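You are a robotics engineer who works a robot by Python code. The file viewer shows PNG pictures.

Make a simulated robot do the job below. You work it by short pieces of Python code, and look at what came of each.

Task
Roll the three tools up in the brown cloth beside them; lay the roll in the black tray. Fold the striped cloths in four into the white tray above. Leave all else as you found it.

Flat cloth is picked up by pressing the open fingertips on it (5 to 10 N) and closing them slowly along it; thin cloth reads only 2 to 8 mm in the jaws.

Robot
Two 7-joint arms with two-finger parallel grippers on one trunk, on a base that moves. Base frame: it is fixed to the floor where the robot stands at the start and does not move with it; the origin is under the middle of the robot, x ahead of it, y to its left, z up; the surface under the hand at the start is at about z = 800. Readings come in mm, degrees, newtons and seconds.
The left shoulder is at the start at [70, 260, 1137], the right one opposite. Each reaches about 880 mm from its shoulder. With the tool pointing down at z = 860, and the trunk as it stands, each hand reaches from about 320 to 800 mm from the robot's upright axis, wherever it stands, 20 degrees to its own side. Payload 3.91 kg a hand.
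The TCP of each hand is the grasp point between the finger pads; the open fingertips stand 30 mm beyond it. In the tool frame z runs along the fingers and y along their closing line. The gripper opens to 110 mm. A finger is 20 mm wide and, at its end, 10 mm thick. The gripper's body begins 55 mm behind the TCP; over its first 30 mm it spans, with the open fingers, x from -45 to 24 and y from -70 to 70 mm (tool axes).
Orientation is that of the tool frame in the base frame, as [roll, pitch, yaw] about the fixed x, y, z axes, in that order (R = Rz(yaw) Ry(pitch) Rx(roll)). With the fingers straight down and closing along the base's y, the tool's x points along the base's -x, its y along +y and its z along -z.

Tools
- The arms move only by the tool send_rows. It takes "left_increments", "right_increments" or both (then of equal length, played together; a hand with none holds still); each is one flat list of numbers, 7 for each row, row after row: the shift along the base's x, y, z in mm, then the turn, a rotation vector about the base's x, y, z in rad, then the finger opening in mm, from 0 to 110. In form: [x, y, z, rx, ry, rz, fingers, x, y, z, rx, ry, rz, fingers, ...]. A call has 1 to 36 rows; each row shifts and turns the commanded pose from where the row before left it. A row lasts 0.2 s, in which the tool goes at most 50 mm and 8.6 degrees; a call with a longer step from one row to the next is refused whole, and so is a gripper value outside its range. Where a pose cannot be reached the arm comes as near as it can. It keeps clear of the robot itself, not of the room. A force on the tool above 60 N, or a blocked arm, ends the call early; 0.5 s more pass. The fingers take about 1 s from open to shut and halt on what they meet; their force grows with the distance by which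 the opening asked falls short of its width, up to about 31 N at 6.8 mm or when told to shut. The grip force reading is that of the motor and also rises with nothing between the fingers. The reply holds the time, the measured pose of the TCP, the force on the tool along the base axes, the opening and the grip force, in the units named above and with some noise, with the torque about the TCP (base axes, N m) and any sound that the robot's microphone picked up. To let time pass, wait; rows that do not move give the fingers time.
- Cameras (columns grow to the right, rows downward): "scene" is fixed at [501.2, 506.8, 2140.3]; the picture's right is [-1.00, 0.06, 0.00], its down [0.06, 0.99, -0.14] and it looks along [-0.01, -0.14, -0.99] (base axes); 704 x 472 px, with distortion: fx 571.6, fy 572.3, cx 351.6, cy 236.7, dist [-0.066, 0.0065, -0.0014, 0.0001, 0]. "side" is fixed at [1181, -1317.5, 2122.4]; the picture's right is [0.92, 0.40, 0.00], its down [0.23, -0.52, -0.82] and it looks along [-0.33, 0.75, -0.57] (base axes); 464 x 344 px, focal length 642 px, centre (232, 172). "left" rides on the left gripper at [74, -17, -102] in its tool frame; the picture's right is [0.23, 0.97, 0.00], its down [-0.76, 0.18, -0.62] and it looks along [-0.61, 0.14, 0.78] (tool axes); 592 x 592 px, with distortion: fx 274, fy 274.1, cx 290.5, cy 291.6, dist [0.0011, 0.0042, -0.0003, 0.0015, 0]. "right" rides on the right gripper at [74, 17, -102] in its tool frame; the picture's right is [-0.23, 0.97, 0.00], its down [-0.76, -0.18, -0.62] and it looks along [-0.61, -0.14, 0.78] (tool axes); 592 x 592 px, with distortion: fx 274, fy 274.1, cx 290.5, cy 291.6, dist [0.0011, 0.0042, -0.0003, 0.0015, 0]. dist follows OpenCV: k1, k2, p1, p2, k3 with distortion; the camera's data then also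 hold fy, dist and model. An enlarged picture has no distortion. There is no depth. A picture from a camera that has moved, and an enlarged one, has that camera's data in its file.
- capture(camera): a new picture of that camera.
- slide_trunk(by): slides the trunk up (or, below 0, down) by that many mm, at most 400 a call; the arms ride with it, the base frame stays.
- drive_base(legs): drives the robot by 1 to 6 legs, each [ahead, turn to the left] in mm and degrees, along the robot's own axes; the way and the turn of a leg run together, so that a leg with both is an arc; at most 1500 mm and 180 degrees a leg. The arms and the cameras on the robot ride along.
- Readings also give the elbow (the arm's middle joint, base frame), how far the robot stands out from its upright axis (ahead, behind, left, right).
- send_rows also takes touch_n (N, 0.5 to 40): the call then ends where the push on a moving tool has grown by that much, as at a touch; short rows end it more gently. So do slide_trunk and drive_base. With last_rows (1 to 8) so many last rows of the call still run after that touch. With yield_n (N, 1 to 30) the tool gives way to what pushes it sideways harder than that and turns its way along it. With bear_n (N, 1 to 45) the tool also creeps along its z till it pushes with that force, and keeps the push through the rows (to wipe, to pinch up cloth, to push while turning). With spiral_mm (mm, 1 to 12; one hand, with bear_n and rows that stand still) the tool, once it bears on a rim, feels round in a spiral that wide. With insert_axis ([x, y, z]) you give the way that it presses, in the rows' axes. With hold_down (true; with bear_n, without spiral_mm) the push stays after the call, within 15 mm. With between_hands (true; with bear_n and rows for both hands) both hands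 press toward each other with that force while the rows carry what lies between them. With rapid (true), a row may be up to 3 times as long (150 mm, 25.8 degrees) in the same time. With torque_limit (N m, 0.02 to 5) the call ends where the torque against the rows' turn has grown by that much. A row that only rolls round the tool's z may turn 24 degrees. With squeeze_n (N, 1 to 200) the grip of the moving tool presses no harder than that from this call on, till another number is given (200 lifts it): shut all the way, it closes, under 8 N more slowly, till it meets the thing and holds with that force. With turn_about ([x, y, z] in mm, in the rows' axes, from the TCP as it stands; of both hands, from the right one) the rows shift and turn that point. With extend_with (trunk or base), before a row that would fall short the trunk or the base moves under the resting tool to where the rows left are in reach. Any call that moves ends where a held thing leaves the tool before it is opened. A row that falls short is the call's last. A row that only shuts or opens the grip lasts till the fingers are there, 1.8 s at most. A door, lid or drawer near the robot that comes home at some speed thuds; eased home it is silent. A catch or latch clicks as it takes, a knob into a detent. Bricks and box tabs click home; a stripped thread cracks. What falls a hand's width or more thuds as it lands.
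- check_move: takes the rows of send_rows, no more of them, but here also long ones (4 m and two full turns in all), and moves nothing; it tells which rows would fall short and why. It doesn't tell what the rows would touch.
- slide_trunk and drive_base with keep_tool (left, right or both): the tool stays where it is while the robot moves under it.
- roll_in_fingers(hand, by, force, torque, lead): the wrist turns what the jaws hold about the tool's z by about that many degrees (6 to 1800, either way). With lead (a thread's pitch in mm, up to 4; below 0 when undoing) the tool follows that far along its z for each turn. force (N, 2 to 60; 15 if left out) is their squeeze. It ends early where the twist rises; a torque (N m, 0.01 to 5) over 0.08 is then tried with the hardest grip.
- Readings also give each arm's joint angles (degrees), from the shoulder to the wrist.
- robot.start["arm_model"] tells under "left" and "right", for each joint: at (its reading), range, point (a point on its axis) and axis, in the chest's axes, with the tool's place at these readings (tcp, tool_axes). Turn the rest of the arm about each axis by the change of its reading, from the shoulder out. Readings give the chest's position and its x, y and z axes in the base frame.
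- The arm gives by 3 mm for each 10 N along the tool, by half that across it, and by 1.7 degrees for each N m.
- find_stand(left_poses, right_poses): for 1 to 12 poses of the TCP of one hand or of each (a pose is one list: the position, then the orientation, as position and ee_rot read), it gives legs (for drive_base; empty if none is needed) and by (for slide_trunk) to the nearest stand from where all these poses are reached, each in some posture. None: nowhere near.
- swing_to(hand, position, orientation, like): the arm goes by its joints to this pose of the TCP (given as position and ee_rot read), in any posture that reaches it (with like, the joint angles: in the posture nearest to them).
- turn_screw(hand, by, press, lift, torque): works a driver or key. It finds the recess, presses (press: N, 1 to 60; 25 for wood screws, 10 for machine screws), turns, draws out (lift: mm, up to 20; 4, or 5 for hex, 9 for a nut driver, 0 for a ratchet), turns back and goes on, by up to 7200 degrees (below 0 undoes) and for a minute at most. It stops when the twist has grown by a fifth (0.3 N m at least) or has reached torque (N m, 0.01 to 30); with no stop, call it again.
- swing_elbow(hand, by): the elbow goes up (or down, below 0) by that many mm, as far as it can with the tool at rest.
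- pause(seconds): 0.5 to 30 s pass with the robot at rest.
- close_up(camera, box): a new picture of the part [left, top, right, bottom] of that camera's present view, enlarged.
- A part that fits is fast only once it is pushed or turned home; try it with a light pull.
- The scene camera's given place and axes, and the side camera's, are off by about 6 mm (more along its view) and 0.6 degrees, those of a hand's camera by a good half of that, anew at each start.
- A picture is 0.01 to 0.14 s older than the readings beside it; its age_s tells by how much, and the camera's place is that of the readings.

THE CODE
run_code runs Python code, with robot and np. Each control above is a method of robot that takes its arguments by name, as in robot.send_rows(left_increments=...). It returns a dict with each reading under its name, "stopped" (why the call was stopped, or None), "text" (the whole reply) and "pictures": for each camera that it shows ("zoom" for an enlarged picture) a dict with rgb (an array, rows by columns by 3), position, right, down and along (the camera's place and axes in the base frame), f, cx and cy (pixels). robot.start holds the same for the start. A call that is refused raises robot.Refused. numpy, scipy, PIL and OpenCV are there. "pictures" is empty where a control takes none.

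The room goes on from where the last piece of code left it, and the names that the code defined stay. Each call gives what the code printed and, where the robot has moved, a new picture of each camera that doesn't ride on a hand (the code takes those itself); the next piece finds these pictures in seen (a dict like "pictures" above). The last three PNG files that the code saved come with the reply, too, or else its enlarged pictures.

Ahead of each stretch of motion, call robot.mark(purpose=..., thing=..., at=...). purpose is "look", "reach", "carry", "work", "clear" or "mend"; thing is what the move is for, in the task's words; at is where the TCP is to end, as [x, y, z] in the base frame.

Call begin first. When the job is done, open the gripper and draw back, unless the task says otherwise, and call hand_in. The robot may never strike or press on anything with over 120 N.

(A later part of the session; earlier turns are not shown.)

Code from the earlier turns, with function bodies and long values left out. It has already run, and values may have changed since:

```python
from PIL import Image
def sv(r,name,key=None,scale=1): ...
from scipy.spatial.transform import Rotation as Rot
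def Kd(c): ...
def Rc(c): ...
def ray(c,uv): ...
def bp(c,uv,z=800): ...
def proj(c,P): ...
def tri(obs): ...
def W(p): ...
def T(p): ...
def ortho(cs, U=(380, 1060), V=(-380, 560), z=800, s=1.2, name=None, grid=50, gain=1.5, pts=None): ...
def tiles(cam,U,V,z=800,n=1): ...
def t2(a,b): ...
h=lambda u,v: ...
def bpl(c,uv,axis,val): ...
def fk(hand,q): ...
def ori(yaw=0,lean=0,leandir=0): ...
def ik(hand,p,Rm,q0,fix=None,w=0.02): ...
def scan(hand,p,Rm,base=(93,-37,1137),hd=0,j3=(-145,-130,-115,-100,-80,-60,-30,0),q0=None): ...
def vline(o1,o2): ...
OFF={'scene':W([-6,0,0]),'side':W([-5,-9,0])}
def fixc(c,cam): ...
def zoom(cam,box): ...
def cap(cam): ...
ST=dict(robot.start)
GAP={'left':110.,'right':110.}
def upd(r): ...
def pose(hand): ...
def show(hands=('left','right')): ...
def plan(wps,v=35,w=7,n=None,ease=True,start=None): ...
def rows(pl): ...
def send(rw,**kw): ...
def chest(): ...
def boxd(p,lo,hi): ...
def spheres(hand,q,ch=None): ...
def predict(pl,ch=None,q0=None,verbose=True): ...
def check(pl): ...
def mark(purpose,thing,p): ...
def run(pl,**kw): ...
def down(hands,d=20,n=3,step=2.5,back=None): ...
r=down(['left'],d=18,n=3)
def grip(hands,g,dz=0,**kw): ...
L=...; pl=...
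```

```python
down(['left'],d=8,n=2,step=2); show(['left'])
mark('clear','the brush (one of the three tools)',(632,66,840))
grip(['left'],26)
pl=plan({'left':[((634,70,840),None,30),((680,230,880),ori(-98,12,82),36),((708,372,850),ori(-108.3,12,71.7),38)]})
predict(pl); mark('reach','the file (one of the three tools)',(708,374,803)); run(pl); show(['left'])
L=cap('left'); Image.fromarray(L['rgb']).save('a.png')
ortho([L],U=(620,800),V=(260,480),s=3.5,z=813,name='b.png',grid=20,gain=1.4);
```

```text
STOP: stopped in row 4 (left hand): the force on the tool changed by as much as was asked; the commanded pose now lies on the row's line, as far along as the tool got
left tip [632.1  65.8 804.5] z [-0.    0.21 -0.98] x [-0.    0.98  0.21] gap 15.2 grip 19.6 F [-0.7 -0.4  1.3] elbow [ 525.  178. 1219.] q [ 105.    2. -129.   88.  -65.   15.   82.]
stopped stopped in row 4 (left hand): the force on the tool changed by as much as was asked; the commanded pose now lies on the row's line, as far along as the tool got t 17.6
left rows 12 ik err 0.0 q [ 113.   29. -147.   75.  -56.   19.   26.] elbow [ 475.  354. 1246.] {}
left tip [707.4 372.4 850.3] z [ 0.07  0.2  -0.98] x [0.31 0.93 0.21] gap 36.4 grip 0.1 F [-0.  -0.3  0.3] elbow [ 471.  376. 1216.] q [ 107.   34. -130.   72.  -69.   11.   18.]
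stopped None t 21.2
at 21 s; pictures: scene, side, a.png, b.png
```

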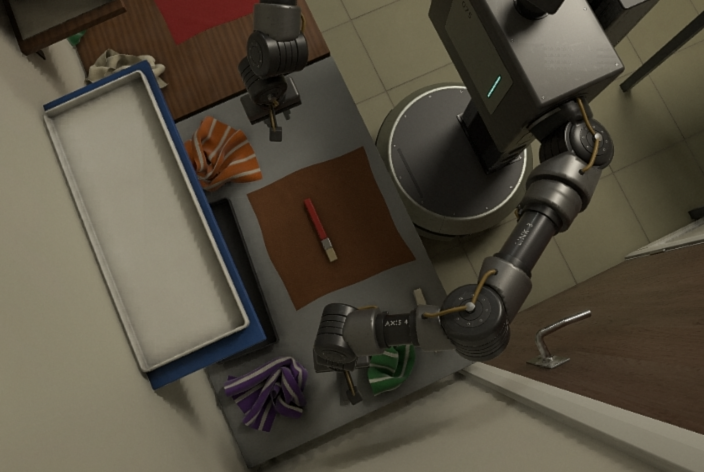

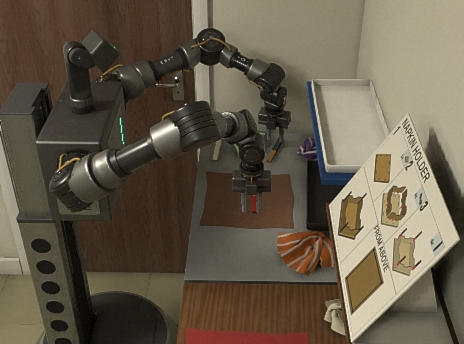

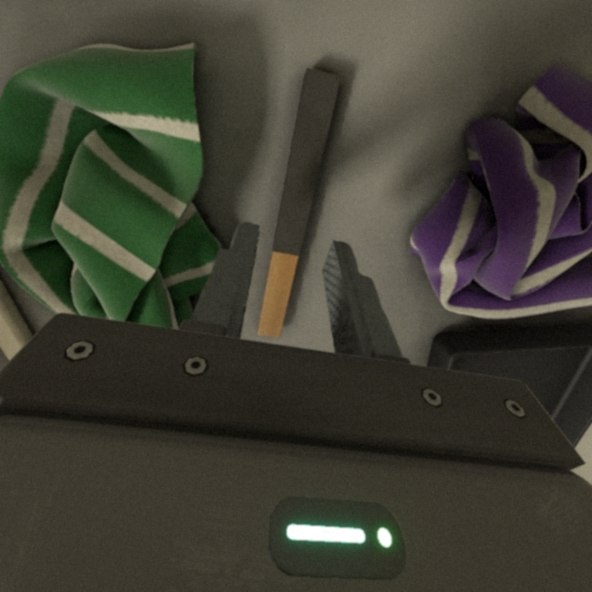

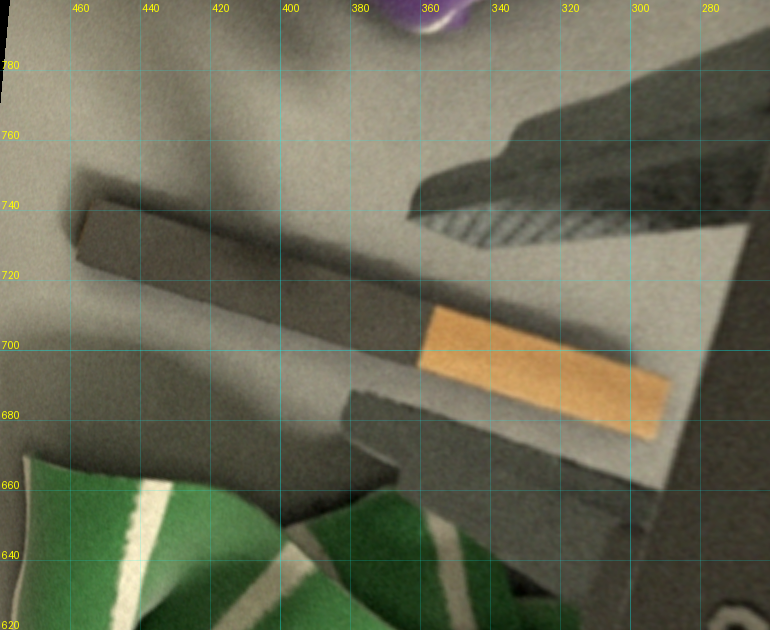

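```python
run(plan({'left':[((710,378,803.8),ori(-107.2,12,72.8),34)]},v=20))
grip(['left'],0,squeeze_n=28); show(['left'])
if 10<ST['left_finger_gap']<22:
    pl=plan({'left':[((712,370,850),None,None),((700,260,875),ori(-100,12,80),None),((662,76,835),ori(-90,12,90),None),((662,76,822),None,None)]})
    predict(pl); mark('carry','the file (one of the three tools)',(662,76,805)); run(pl); show(['left'])
    L=cap('left'); Image.fromarray(L['rgb']).resize((888,888)).save('a.png')
```

```text
left tip [710.1 377.9 803.4] z [ 0.06  0.2  -0.98] x [0.29 0.93 0.21] gap 16.8 grip 31.2 F [-0.1 -0.4  0.1] elbow [ 478.  376. 1178.] q [ 100.   34. -127.   68.  -67.    8.   16.]
stopped None t 23.1
left rows 12 ik err 0.0 q [  99.    6. -114.   76.  -81.    9.   68.] elbow [ 531.  198. 1182.] {'frame': (59, 'elbow', 1), 'shelf': (45, 'j5', 4), 'wtray': (58, 'j5', 5)}
left tip [661.9  75.8 822.4] z [-0.    0.21 -0.98] x [-0.    0.98  0.21] gap 16.8 grip 30.8 F [-0.3 -0.7  0. ] elbow [ 526.  183. 1213.] q [ 104.    3. -126.   80.  -70.   17.   73.]
stopped None t 26.0
at 26 s; pictures: scene, side, a.png
```

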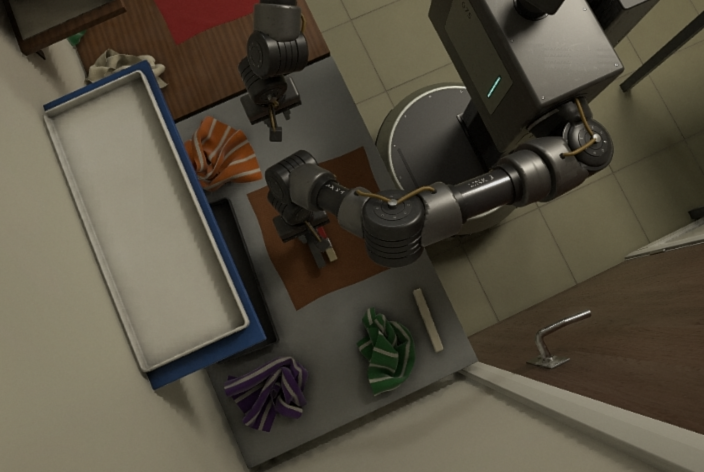

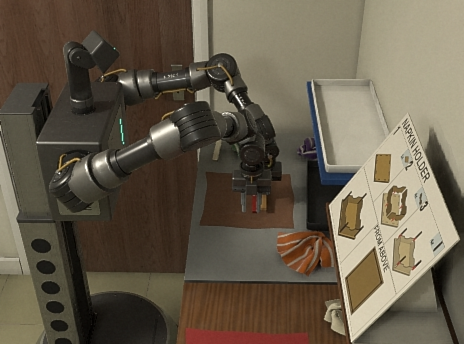

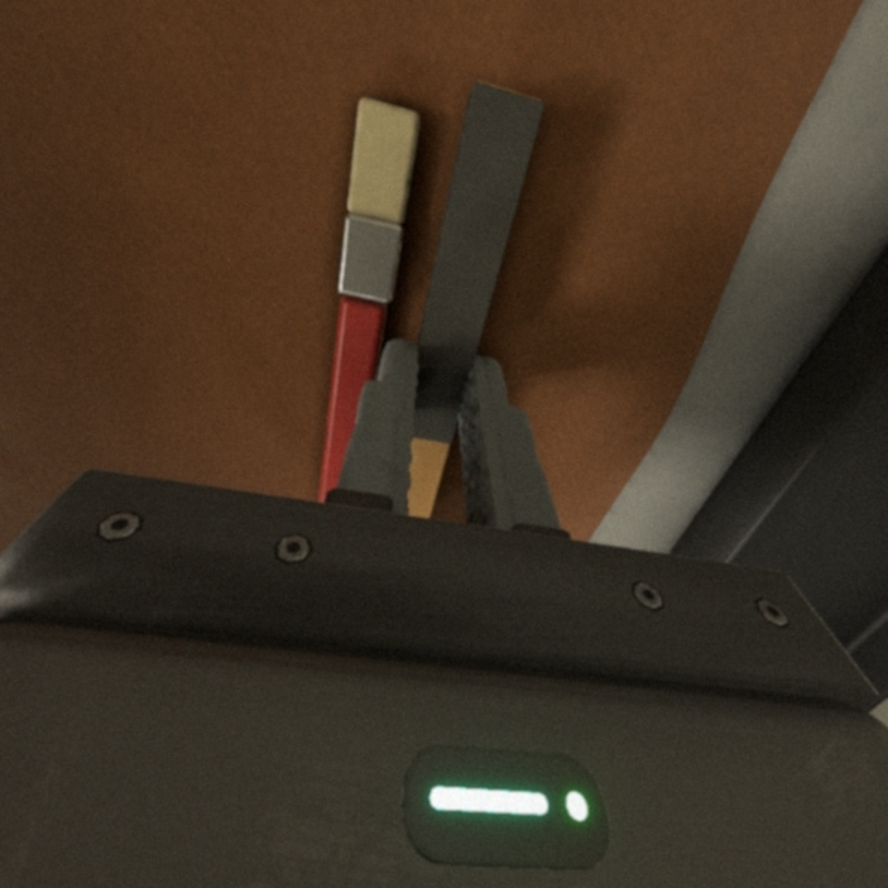

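```python
run(plan({'left':[((661,76,809),None,None)]},v=20))
down(['left'],d=8,n=2,step=2); show(['left'])
mark('clear','the file (one of the three tools)',(661,76,840))
grip(['left'],22)
pl=plan({'left':[((661,76,838),None,22),((590,200,870),ori(-92,20,88),38),((487,330,848),ori(-94,25,86),40)]})
predict(pl); mark('reach','the pale flat tool (one of the three tools)',(486,338,805)); run(pl); show(['left'])
L=cap('left'); Image.fromarray(L['rgb']).save('a.png')
ortho([L],U=(420,580),V=(260,480),s=3.5,z=810,name='b.png',grid=20,gain=1.4);
ortho([cap('scene')]+tiles('scene',(560,740),(-40,190)),U=(560,740),V=(-40,190),s=3.5,z=812,name='c.png',grid=20,gain=1.4);
```

```text
STOP: stopped in row 4 (left hand): the force on the tool changed by as much as was asked; the commanded pose now lies on the row's line, as far along as the tool got
left tip [660.7  76.  804.4] z [-0.    0.21 -0.98] x [0.   0.98 0.21] gap 16.8 grip 31.1 F [-0.6 -0.2  0.7] elbow [ 528.  182. 1200.] q [ 102.    3. -126.   79.  -70.   16.   73.]
stopped stopped in row 4 (left hand): the force on the tool changed by as much as was asked; the commanded pose now lies on the row's line, as far along as the tool got t 28.2
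left rows 12 ik err 0.0 q [ 116.   36. -136.  132.  -79.   -6.   84.] elbow [ 449.  390. 1256.] {'frame': (43, 'elbow', 12)}
left tip [486.7 330.3 847.7] z [ 0.03  0.42 -0.91] x [0.06 0.91 0.42] gap 40.8 grip 0.0 F [-0.4 -0.2 -0.1] elbow [ 449.  385. 1265.] q [ 118.   35. -139.  132.  -76.   -6.   84.]
stopped None t 31.8
at 32 s; pictures: scene, side, a.png, b.png, c.png
```

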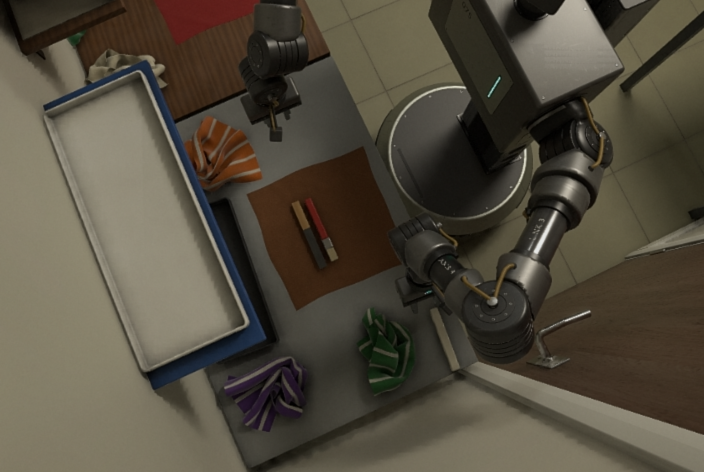

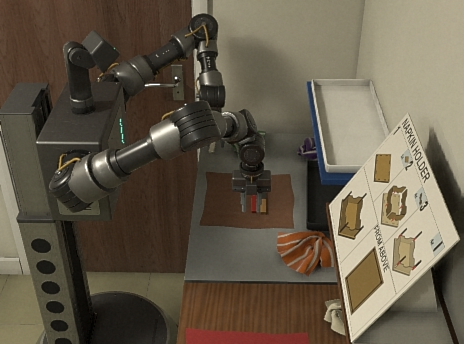

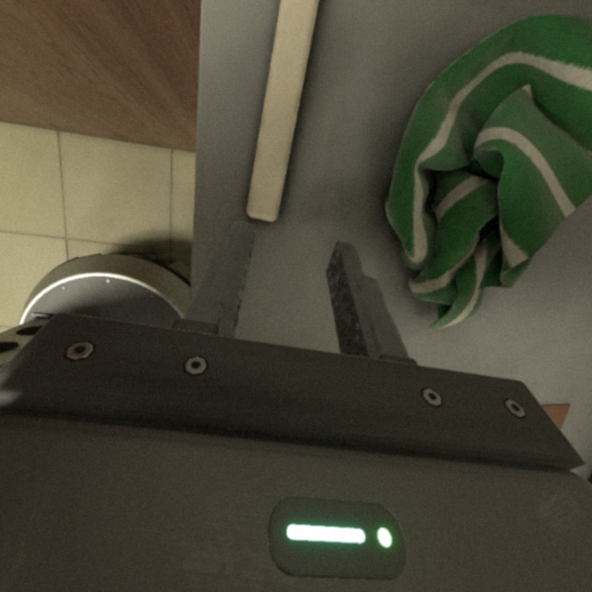

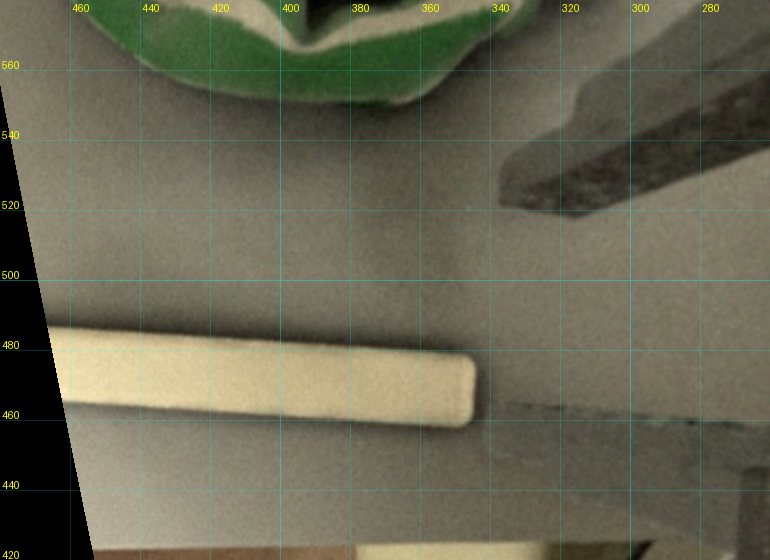

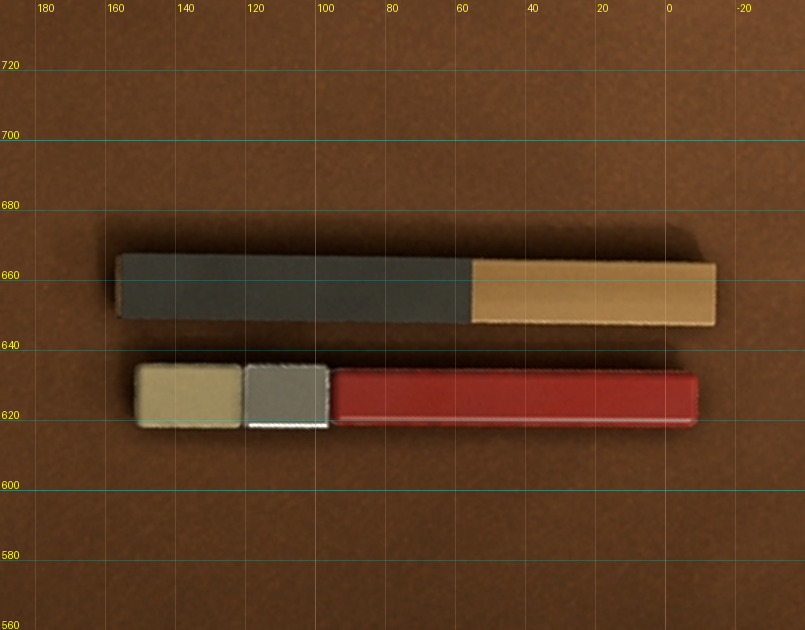

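```python
OFF['scene']=W([-3,0,0])
ortho([cap('scene')]+tiles('scene',(380,1060),(-380,560),n=3),name='a.png')
for lean,V in ((30,368),(35,372)):
    pl=plan({'left':[((471,V-6,830),ori(-93.3,lean,86.7),38),((470.5,V,807),None,36)]})
    predict(pl); check(pl)
```

```text
left rows 4 ik err 0.0 q [ 110.   35. -144.  131.  -77.  -16.   86.] elbow [ 461.  387. 1226.] {'frame': (44, 'elbow', 4)}
every row is in reach
left rows 4 ik err 0.0 q [ 108.   30. -145.  130.  -80.  -16.   92.] elbow [ 479.  362. 1219.] {'frame': (50, 'elbow', 1)}
every row is in reach
at 32 s; pictures: scene, side, a.png
```

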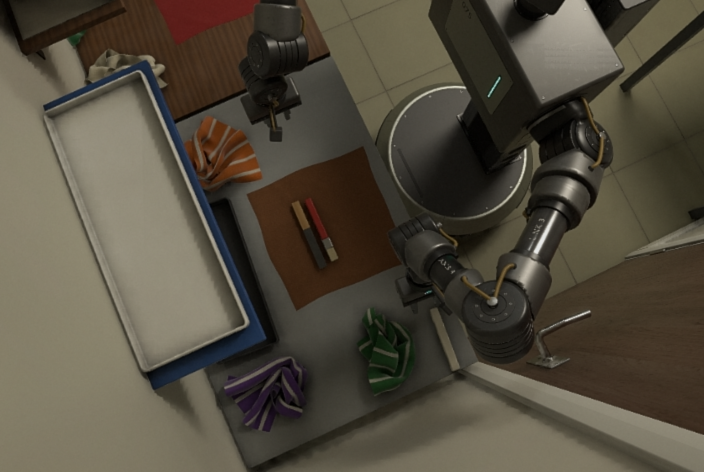

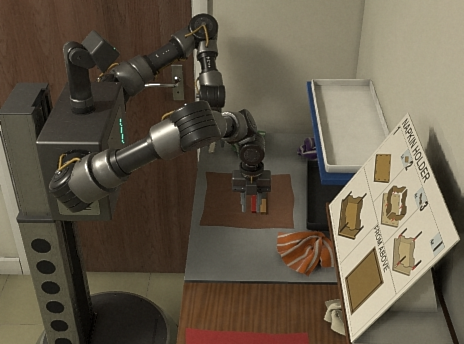

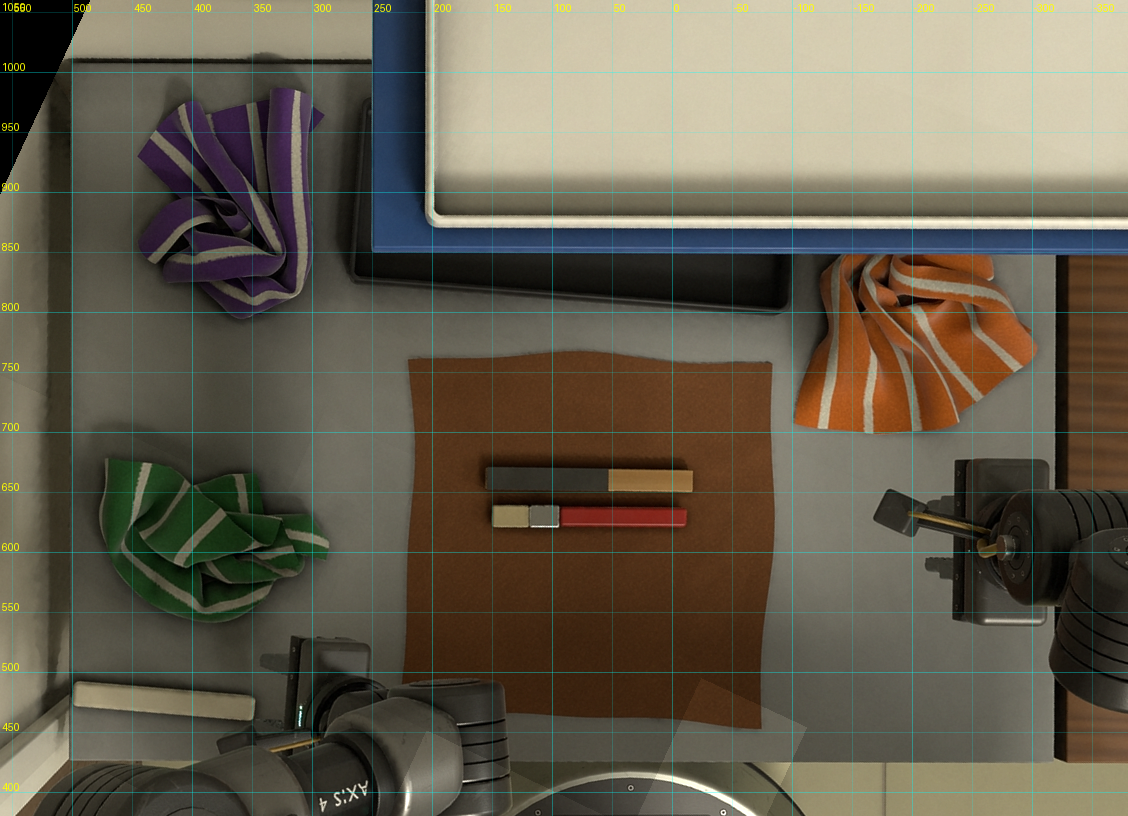

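```python
lean=27;V=384
pl=plan({'left':[((471.5,V-8,830),ori(-93.3,lean,86.7),38),((471.5,V,806.3),None,36)]})
q=predict(pl); q['right']=ST['right_joint angles']
st={'left':tuple(a[-1] for a in pl['left']),'right':pose('right')+(32,)}
p2=plan({'left':[((478,370,850),None,None),((560,200,870),None,None),((644,33,842),ori(-90,lean,90),None),((644,33,828),None,None)],
 'right':[((620,-190,940),None,None),((620,-280,940),None,None),((620,-300,940),None,None),((620,-300,940),None,None)]},start=st)
predict(p2,q0=q)
```

```text
left rows 4 ik err 0.0 q [ 112.   41. -145.  129.  -75.  -16.   78.] elbow [ 436.  420. 1228.] {'frame': (13, 'elbow', 4), 'wallL': (36, 'elbow', 4)}
left rows 15 ik err 0.0 q [ 104.  -15. -134.   69.  -78.   25.   76.] elbow [ 509.   65. 1205.] {'frame': (14, 'elbow', 1), 'wallL': (37, 'elbow', 1)}
right rows 15 ik err 0.0 q [ 129.   21. -137.  105.  -51.   27. -101.] elbow [ 458. -453. 1344.] {}
 arm-arm (38, 'j5', 'cam', 14)
at 32 s; pictures: none, as the robot has not moved
```

```python
lean=29;V=382
mark('reach','the pale flat tool (one of the three tools)',(471.5,V,806.5))
run(plan({'left':[((471.5,V-8,830),ori(-93.3,lean,86.7),38),((471.5,V,806.6),None,36)]},v=22)); show(['left'])
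grip(['left'],0,squeeze_n=28); show(['left'])
if 12<ST['left_finger_gap']<24:
    p2=plan({'left':[((478,368,850),None,None),((560,200,870),None,None),((644,33,845),ori(-90,lean,90),None),((644,33,830),None,None)],
     'right':[((620,-190,940),None,None),((620,-290,940),None,None),((620,-315,940),None,None),((620,-315,940),None,None)]})
    predict(p2); mark('carry','the pale flat tool (one of the three tools)',(644,33,820)); run(p2); show()
    L=cap('left'); Image.fromarray(L['rgb']).resize((888,888)).save('a.png')
```

```text
left tip [471.4 382.  807. ] z [ 0.03  0.49 -0.87] x [0.05 0.87 0.49] gap 34.8 grip 0.2 F [-0.4 -0.5  0.2] elbow [ 448.  406. 1228.] q [ 112.   38. -145.  130.  -76.  -16.   82.]
stopped None t 33.5
left tip [471.7 382.3 806.5] z [ 0.03  0.49 -0.87] x [0.05 0.87 0.49] gap 18.8 grip 30.9 F [-0.4 -0.2  0.2] elbow [ 450.  404. 1227.] q [ 111.   38. -145.  130.  -76.  -17.   82.]
stopped None t 34.3
left rows 15 ik err 0.0 q [ 104.  -17. -135.   67.  -79.   26.   75.] elbow [ 506.   54. 1202.] {'wallL': (52, 'elbow', 1), 'frame': (29, 'elbow', 1)}
right rows 15 ik err 0.0 q [ 129.   23. -138.  105.  -52.   27. -103.] elbow [ 454. -463. 1344.] {}
 arm-arm (42, 'j5', 'cam', 14)
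left tip [644.3  32.1 830.3] z [ 0.    0.48 -0.88] x [0.   0.88 0.48] gap 18.8 grip 31.0 F [-0.4 -0.4  0. ] elbow [ 505.   52. 1206.] q [ 105.  -18. -137.   68.  -77.   27.   76.]
right tip [ 620.1 -315.8  940.2] z [ 0.  0. -1.] x [0. 1. 0.] gap 31.0 grip 0.0 F [-0.1  0.4  0. ] elbow [ 463. -485. 1314.] q [ 124.   27. -127.  104.  -63.   24. -106.]
stopped None t 37.9
at 38 s; pictures: scene, side, a.png
```

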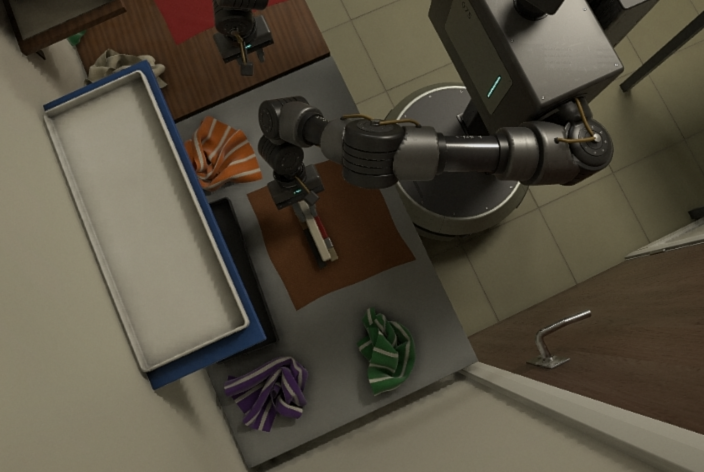

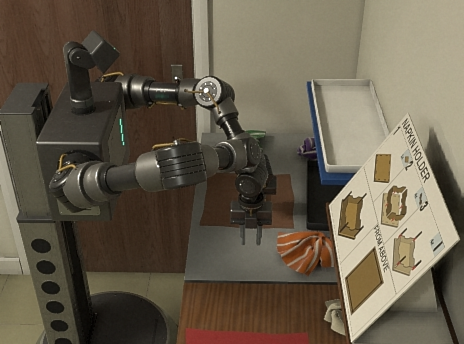

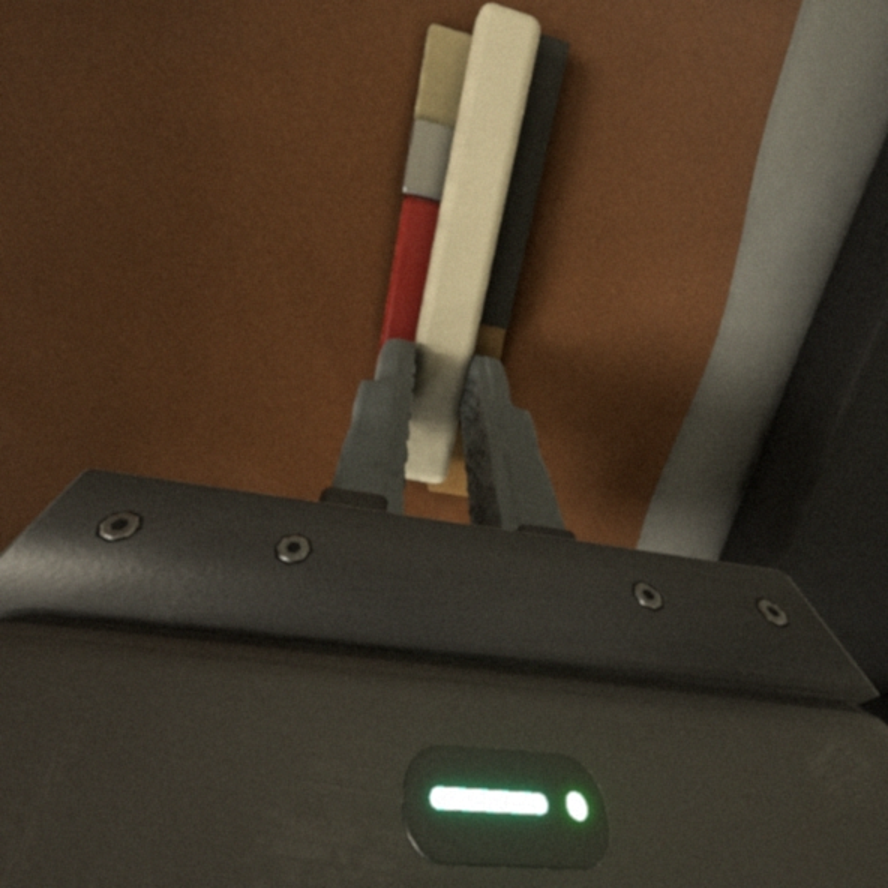

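```python
show()
r=robot.capture(camera='left'); print(r['text'][:500])
ortho([cap('scene')]+tiles('scene',(560,740),(-40,190)),U=(560,740),V=(-40,190),s=3.5,z=820,name='c.png',grid=20,gain=1.4);
```

```text
left tip [644.3  32.1 830.3] z [ 0.    0.48 -0.88] x [0.   0.88 0.48] gap 18.8 grip 31.0 F [-0.4 -0.4  0. ] elbow [ 505.   52. 1206.] q [ 105.  -18. -137.   68.  -77.   27.   76.]
right tip [ 620.1 -315.8  940.2] z [ 0.  0. -1.] x [0. 1. 0.] gap 31.0 grip 0.0 F [-0.1  0.4  0. ] elbow [ 463. -485. 1314.] q [ 124.   27. -127.  104.  -63.   24. -106.]
stopped None t 37.9
taken
at 38 s; pictures: c.png
```

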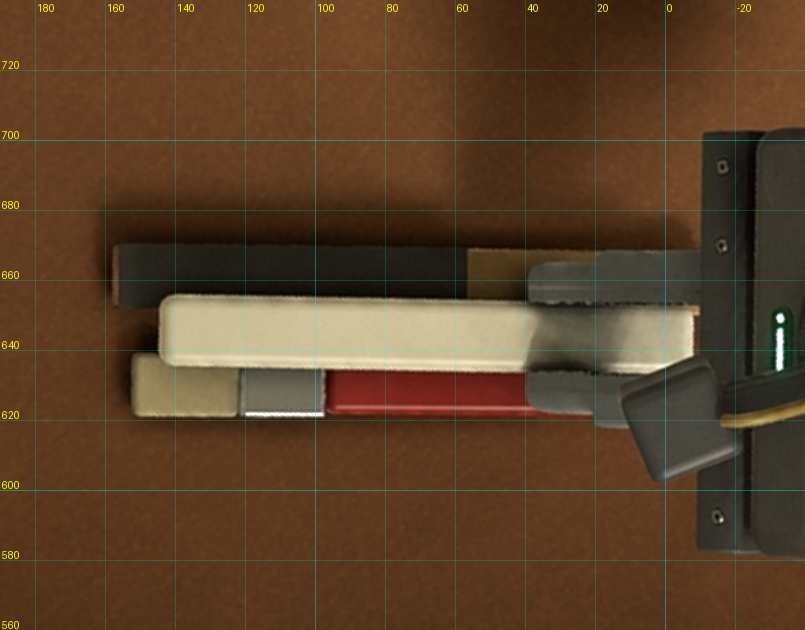

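```python
mark('carry','the pale flat tool (one of the three tools)',(644,35,819))
run(plan({'left':[((644,35,824),None,None)]},v=20))
down(['left'],d=10,n=1.5,step=2); show(['left'])
mark('clear','the pale flat tool (one of the three tools)',(644,35,850))
grip(['left'],28)
for ll,lr,fw in ((0,0,5),(0,12,5),(5,18,4)):
    RL=Rot.from_rotvec([0,-np.radians(fw),0]).as_matrix()@ori(-90,ll,-90); RR=Rot.from_rotvec([0,-np.radians(fw),0]).as_matrix()@ori(-90,lr,90)
    pl=plan({'left':[((646,38,855),None,30),((700,130,870),ori(-90,10,60),None),((737,161,825),RL,None),((737,161,802),None,None)],
         'right':[((622,-310,940),None,30),((670,-180,900),None,None),((737,-19,825),RR,None),((737,-19,802),None,None)]})
    print(RL[:,2].round(2),RR[:,2].round(2)); predict(pl); check(pl)
```

```text
STOP: stopped in row 5 (left hand): the force on the tool changed by as much as was asked; the commanded pose now lies on the row's line, as far along as the tool got
left tip [644.4  35.8 819.4] z [ 0.    0.49 -0.87] x [0.   0.87 0.49] gap 18.8 grip 30.6 F [-0.7 -0.1  0.7] elbow [ 506.   53. 1198.] q [ 104.  -17. -137.   68.  -77.   26.   76.]
stopped stopped in row 5 (left hand): the force on the tool changed by as much as was asked; the commanded pose now lies on the row's line, as far along as the tool got t 40.0
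[ 0.09  0.   -1.  ] [ 0.09  0.   -1.  ]
left rows 13 ik err 0.0 q [ 103.   16. -133.   72.  -53.   19.   59.] elbow [ 519.  266. 1200.] {'shelf': (38, 'j5', 11), 'wtray': (53, 'j5', 11)}
right rows 13 ik err 7.4 q [  98.  -23. -142.   41.  -50.   39. -102.] elbow [ 500. -168. 1157.] {'shelf': (49, 'j6', 10)}
 arm-arm (33, 'wrist', 'cam', 10)
right hand would fall short: row 12 (row 12: joint 2, 3 at its end (1 is at the shoulder); short by 20.0 mm and 0.0 degrees; the last pose is in reach with the trunk moved by -250.0 mm; with extend_with the robot looks for a place from which the rows are in reach)
[ 0.09  0.   -1.  ] [ 0.09  0.21 -0.97]
left rows 13 ik err 0.0 q [ 103.   16. -133.   72.  -53.   19.   59.] elbow [ 519.  266. 1200.] {'shelf': (38, 'j5', 11), 'wtray': (53, 'j5', 11)}
right rows 13 ik err 0.0 q [  97.  -12. -128.   49.  -47.   29. -105.] elbow [ 524. -229. 1160.] {'shelf': (49, 'j6', 10)}
 arm-arm (47, 'j5', 'cam', 0)
every row is in reach
[ 0.07 -0.09 -0.99] [ 0.07  0.31 -0.95]
left rows 13 ik err 0.0 q [ 102.   18. -132.   71.  -50.   22.   57.] elbow [ 516.  284. 1196.] {'shelf': (36, 'j5', 11), 'wtray': (51, 'j5', 11)}
right rows 13 ik err 0.0 q [  96.   -7. -124.   53.  -44.   27. -106.] elbow [ 532. -259. 1156.] {'shelf': (44, 'j5', 11)}
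 arm-arm (47, 'j5', 'cam', 0)
every row is in reach
at 41 s; pictures: scene, side
```

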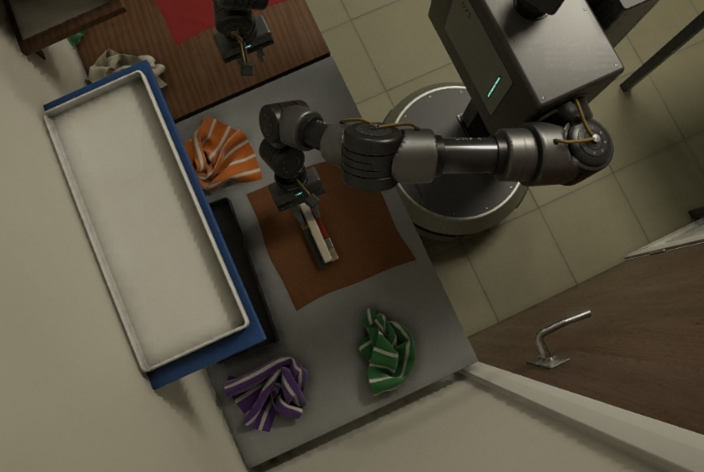

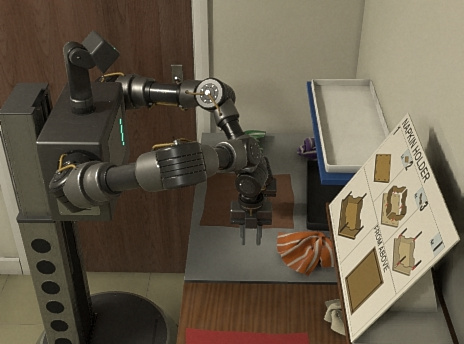

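```python
def tilt(Rm,fw): return Rot.from_rotvec([0,-np.radians(fw),0]).as_matrix()@Rm   # fingers swing toward +U
RL=tilt(ori(-90),2); RR=tilt(ori(-90,9,90),2)
pl=plan({'left':[((646,38,855),None,30),((700,135,865),ori(-90,10,60),None),((739,163,822),RL,None),((739,163,807),None,None)],
     'right':[((622,-310,940),None,30),((670,-180,900),None,None),((736,-22,823),RR,None),((736,-22,808.5),None,None)]})
predict(pl); check(pl)
mark('reach','the brown cloth',(739,163,802)); run(pl); show()
L=cap('left'); R=cap('right')
Image.fromarray(np.hstack([L['rgb'],R['rgb']])).save('a.png')
```

```text
left rows 13 ik err 0.0 q [ 103.   14. -134.   67.  -54.   25.   57.] elbow [ 522.  254. 1199.] {'shelf': (27, 'j5', 12), 'wtray': (44, 'j5', 11)}
right rows 13 ik err 0.0 q [  97.  -17. -133.   42.  -50.   38. -106.] elbow [ 515. -202. 1158.] {'shelf': (43, 'j6', 10)}
 arm-arm (47, 'j5', 'cam', 0)
every row is in reach
left tip [738.8 163.8 806.8] z [ 0.04  0.01 -1.  ] x [-0.    1.    0.01] gap 30.8 grip 0.1 F [-0.1 -0.1  0.5] elbow [ 523.  262. 1184.] q [ 100.   15. -126.   65.  -62.   21.   52.]
right tip [736.  -21.9 808.8] z [ 0.04  0.16 -0.99] x [-0.    0.99  0.16] gap 31.0 grip 0.1 F [0.1 0.4 0.1] elbow [ 515. -203. 1156.] q [  96.  -17. -132.   41.  -51.   37. -108.]
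stopped None t 43.8
at 44 s; pictures: scene, side, a.png
```

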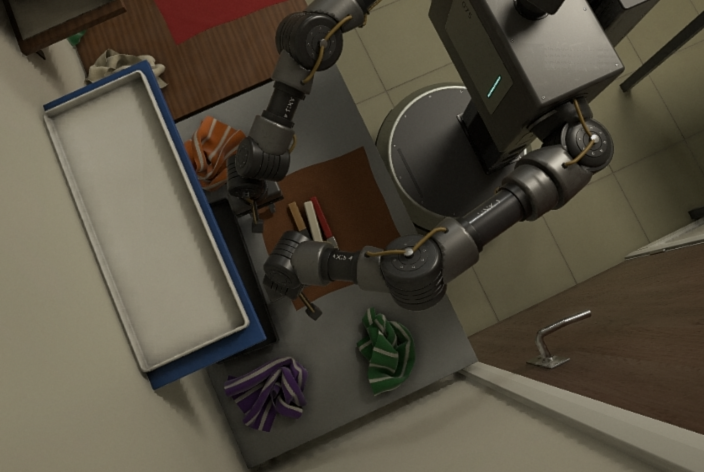

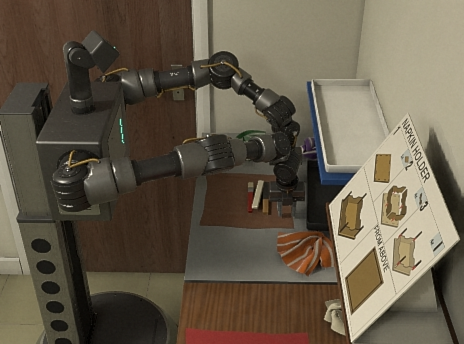

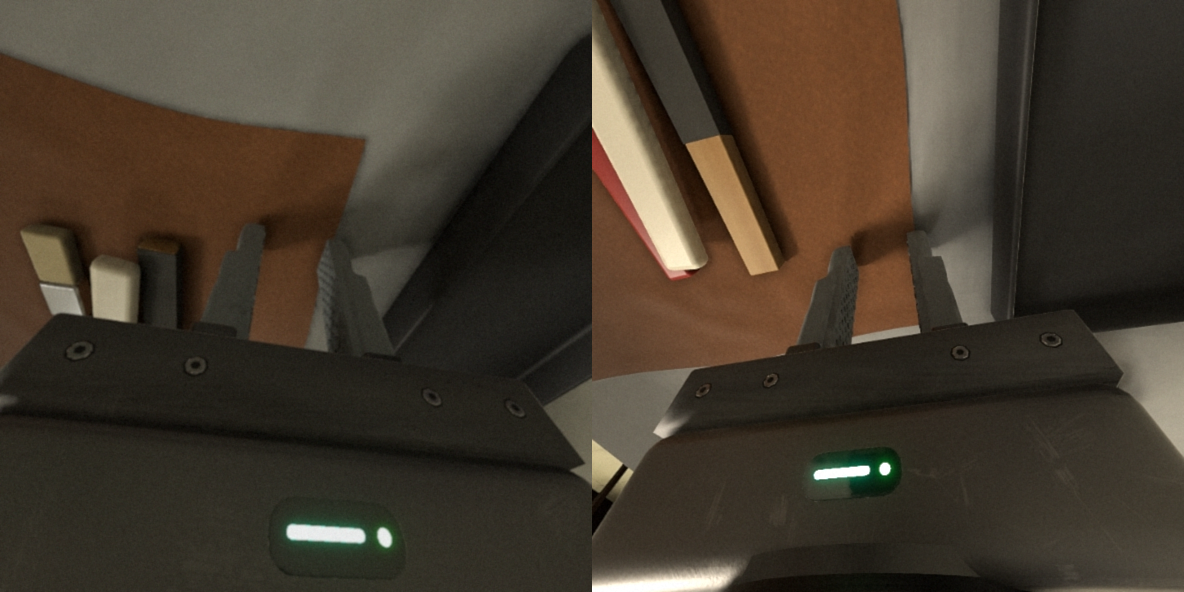

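```python
ortho([cap('scene')]+tiles('scene',(560,800),(-100,240)),U=(560,800),V=(-100,240),s=3,z=812,name='a.png',grid=20,gain=1.5);
ortho([R],U=(600,800),V=(-60,160),s=4,z=802,name='b.png',grid=20,gain=1.2);
ortho([L],U=(600,800),V=(60,260),s=4,z=802,name='c.png',grid=20,gain=1.5);
```

```text
at 44 s; pictures: a.png, b.png, c.png
```

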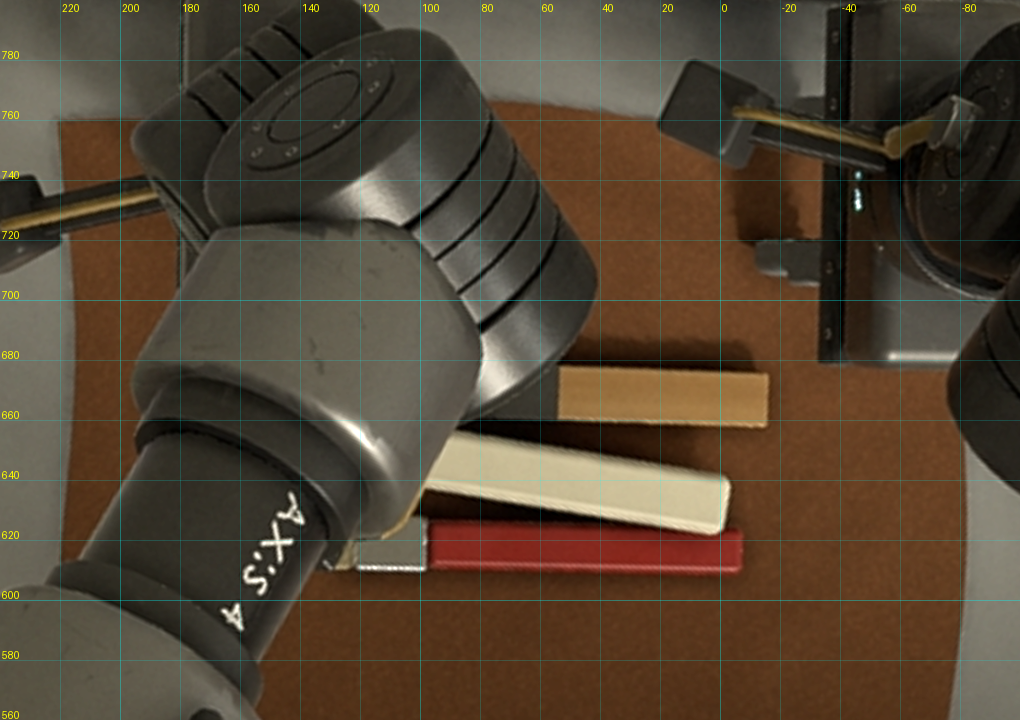

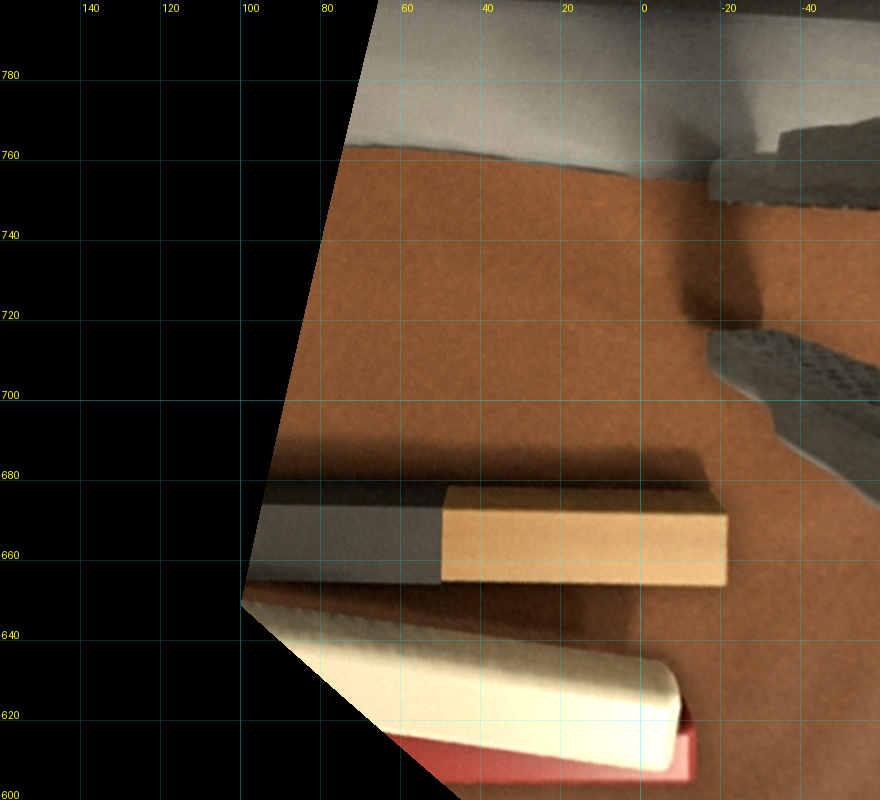

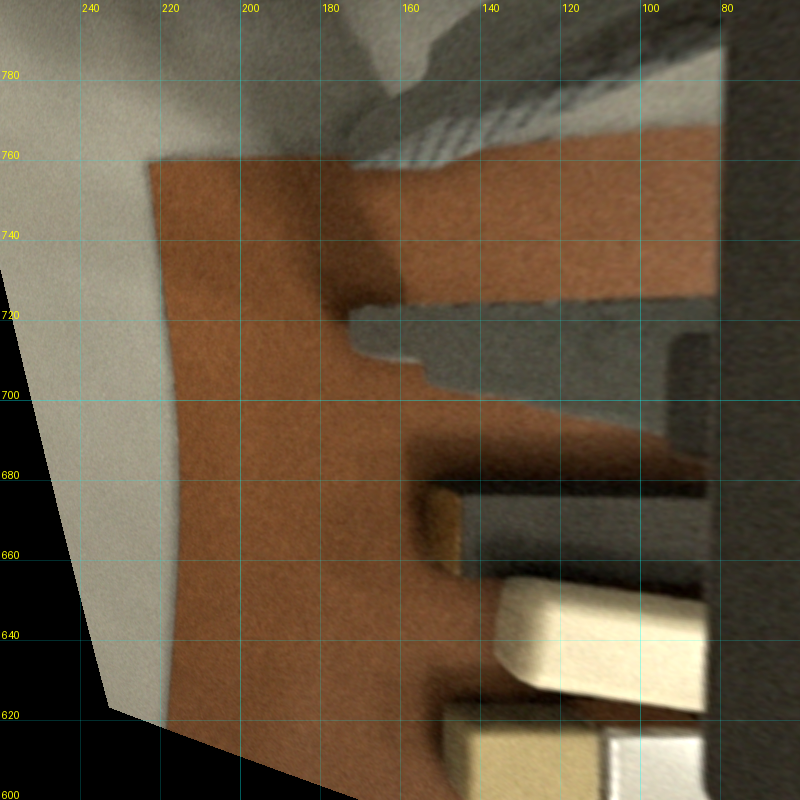

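```python
mark('work','the brown cloth',(735,163,801))
def pinch(hands,shift=None,n=7,steps=6,pre=3):
    rw={}
    for hd in hands:
        g0=GAP[hd]; s=W(shift[hd])/steps if shift else np.zeros(3)
        rw[hd+'_increments']=[[0,0,0,0,0,0,g0]]*pre+[list(s)+[0,0,0,g0*(1-(i+1)/steps)] for i in range(steps)]+[[0,0,0,0,0,0,0]]*2
    return send(rw,bear_n=n,squeeze_n=200)
run(plan({'left':[((736,163,803),None,None)],'right':[((732,-22,804.5),None,None)]},n=1))
r=pinch(['left','right'],shift={'left':(-8,0,0),'right':(-8,0,0)}); show(); print(r['text'][:200])
def hands(name='a.png'):
    global L,R
    L=cap('left'); R=cap('right'); Image.fromarray(np.hstack([L['rgb'],R['rgb']])).save(name)
hands()
```

```text
left tip [728.8 162.8 801.3] z [ 0.04  0.01 -1.  ] x [-0.    1.    0.01] gap 0.0 grip 23.8 F [-0.  -0.3  8.5] elbow [ 521.  270. 1182.] q [ 100.   16. -125.   68.  -61.   18.   53.]
right tip [725.  -20.9 802.5] z [ 0.04  0.16 -0.99] x [-0.01  0.99  0.16] gap 0.0 grip 24.0 F [1.3 0.7 4.7] elbow [ 519. -211. 1158.] q [  96.  -15. -129.   46.  -52.   33. -107.]
stopped None t 46.8
clock: 46.8
left_position: [616.7, 419.1, 831.3]
left_ee_rot: [177.8, -0.3, 111.8]
left_wrist_force: [0.1, -0.3, 8.5]
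left_mean force: [1.4, -0.19, 6.66]
left_wrist_torque: [-0.01, 0.05, 0.0]
left_fin
at 47 s; pictures: scene, side, a.png
```

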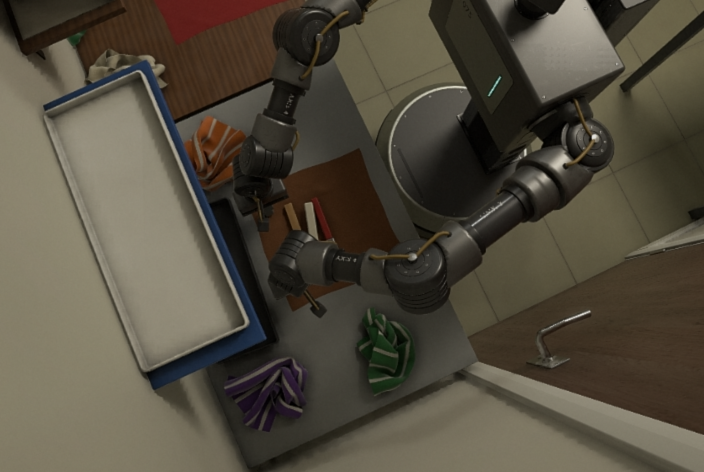

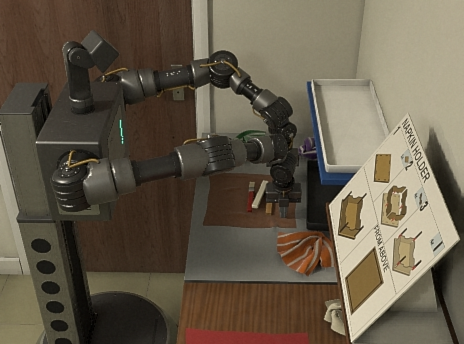

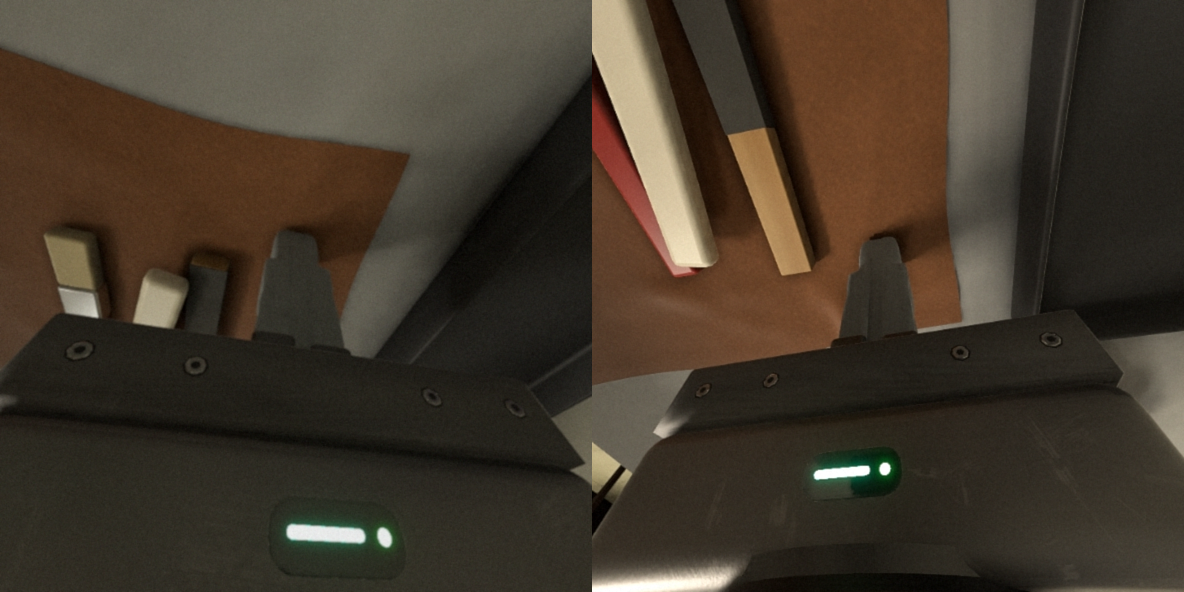

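```python
ortho([cap('scene')]+tiles('scene',(430,800),(-100,240)),U=(430,800),V=(-100,240),s=2.4,z=805,name='a.png',grid=20,gain=1.5);
zl=zoom('left',[170,170,410,350]); zr=zoom('right',[170,170,410,350])
Image.fromarray(np.hstack([zl['rgb'],zr['rgb']])).save('b.png')
print(r['text'])
```

```text
clock: 46.8
left_position: [616.7, 419.1, 831.3]
left_ee_rot: [177.8, -0.3, 111.8]
left_wrist_force: [0.1, -0.3, 8.5]
left_mean force: [1.4, -0.19, 6.66]
left_wrist_torque: [-0.01, 0.05, 0.0]
left_finger_gap: 0.0
left_grip_force: 23.8
left_joint angles: [99.7, 16.5, -125.3, 67.9, -61.4, 18.5, 53.3]
left_elbow: [385.0, 443.0, 1182.0]
right_position: [682.4, 242.7, 832.1]
right_ee_rot: [177.7, -9.0, 112.1]
right_wrist_force: [1.0, 1.1, 4.7]
right_mean force: [0.79, 1.03, 6.7]
right_wrist_torque: [-0.08, 0.03, 0.0]
right_finger_gap: 0.0
right_grip_force: 24.0
right_joint angles: [96.4, -15.2, -129.3, 45.7, -51.5, 33.1, -106.9]
right_elbow: [560.0, -5.0, 1158.0]
left joints allow a turn about the tool's z of: [230.0, -130.0]
right joints allow a turn about the tool's z of: [310.0, -80.0]
trunk travel left (down, up): [-647.0, 293.0]
robot x, y, heading: [112.1, -41.1, 22.1]
stands out: [700.0, 280.0, 430.0, 330.0]
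chest position: [109.9, -41.4, 1137.9]
chest axes: [[0.925, 0.3801, 0.0009], [-0.3801, 0.925, 0.0002], [-0.0008, -0.0005, 1.0]]
at 47 s; pictures: a.png, b.png
```

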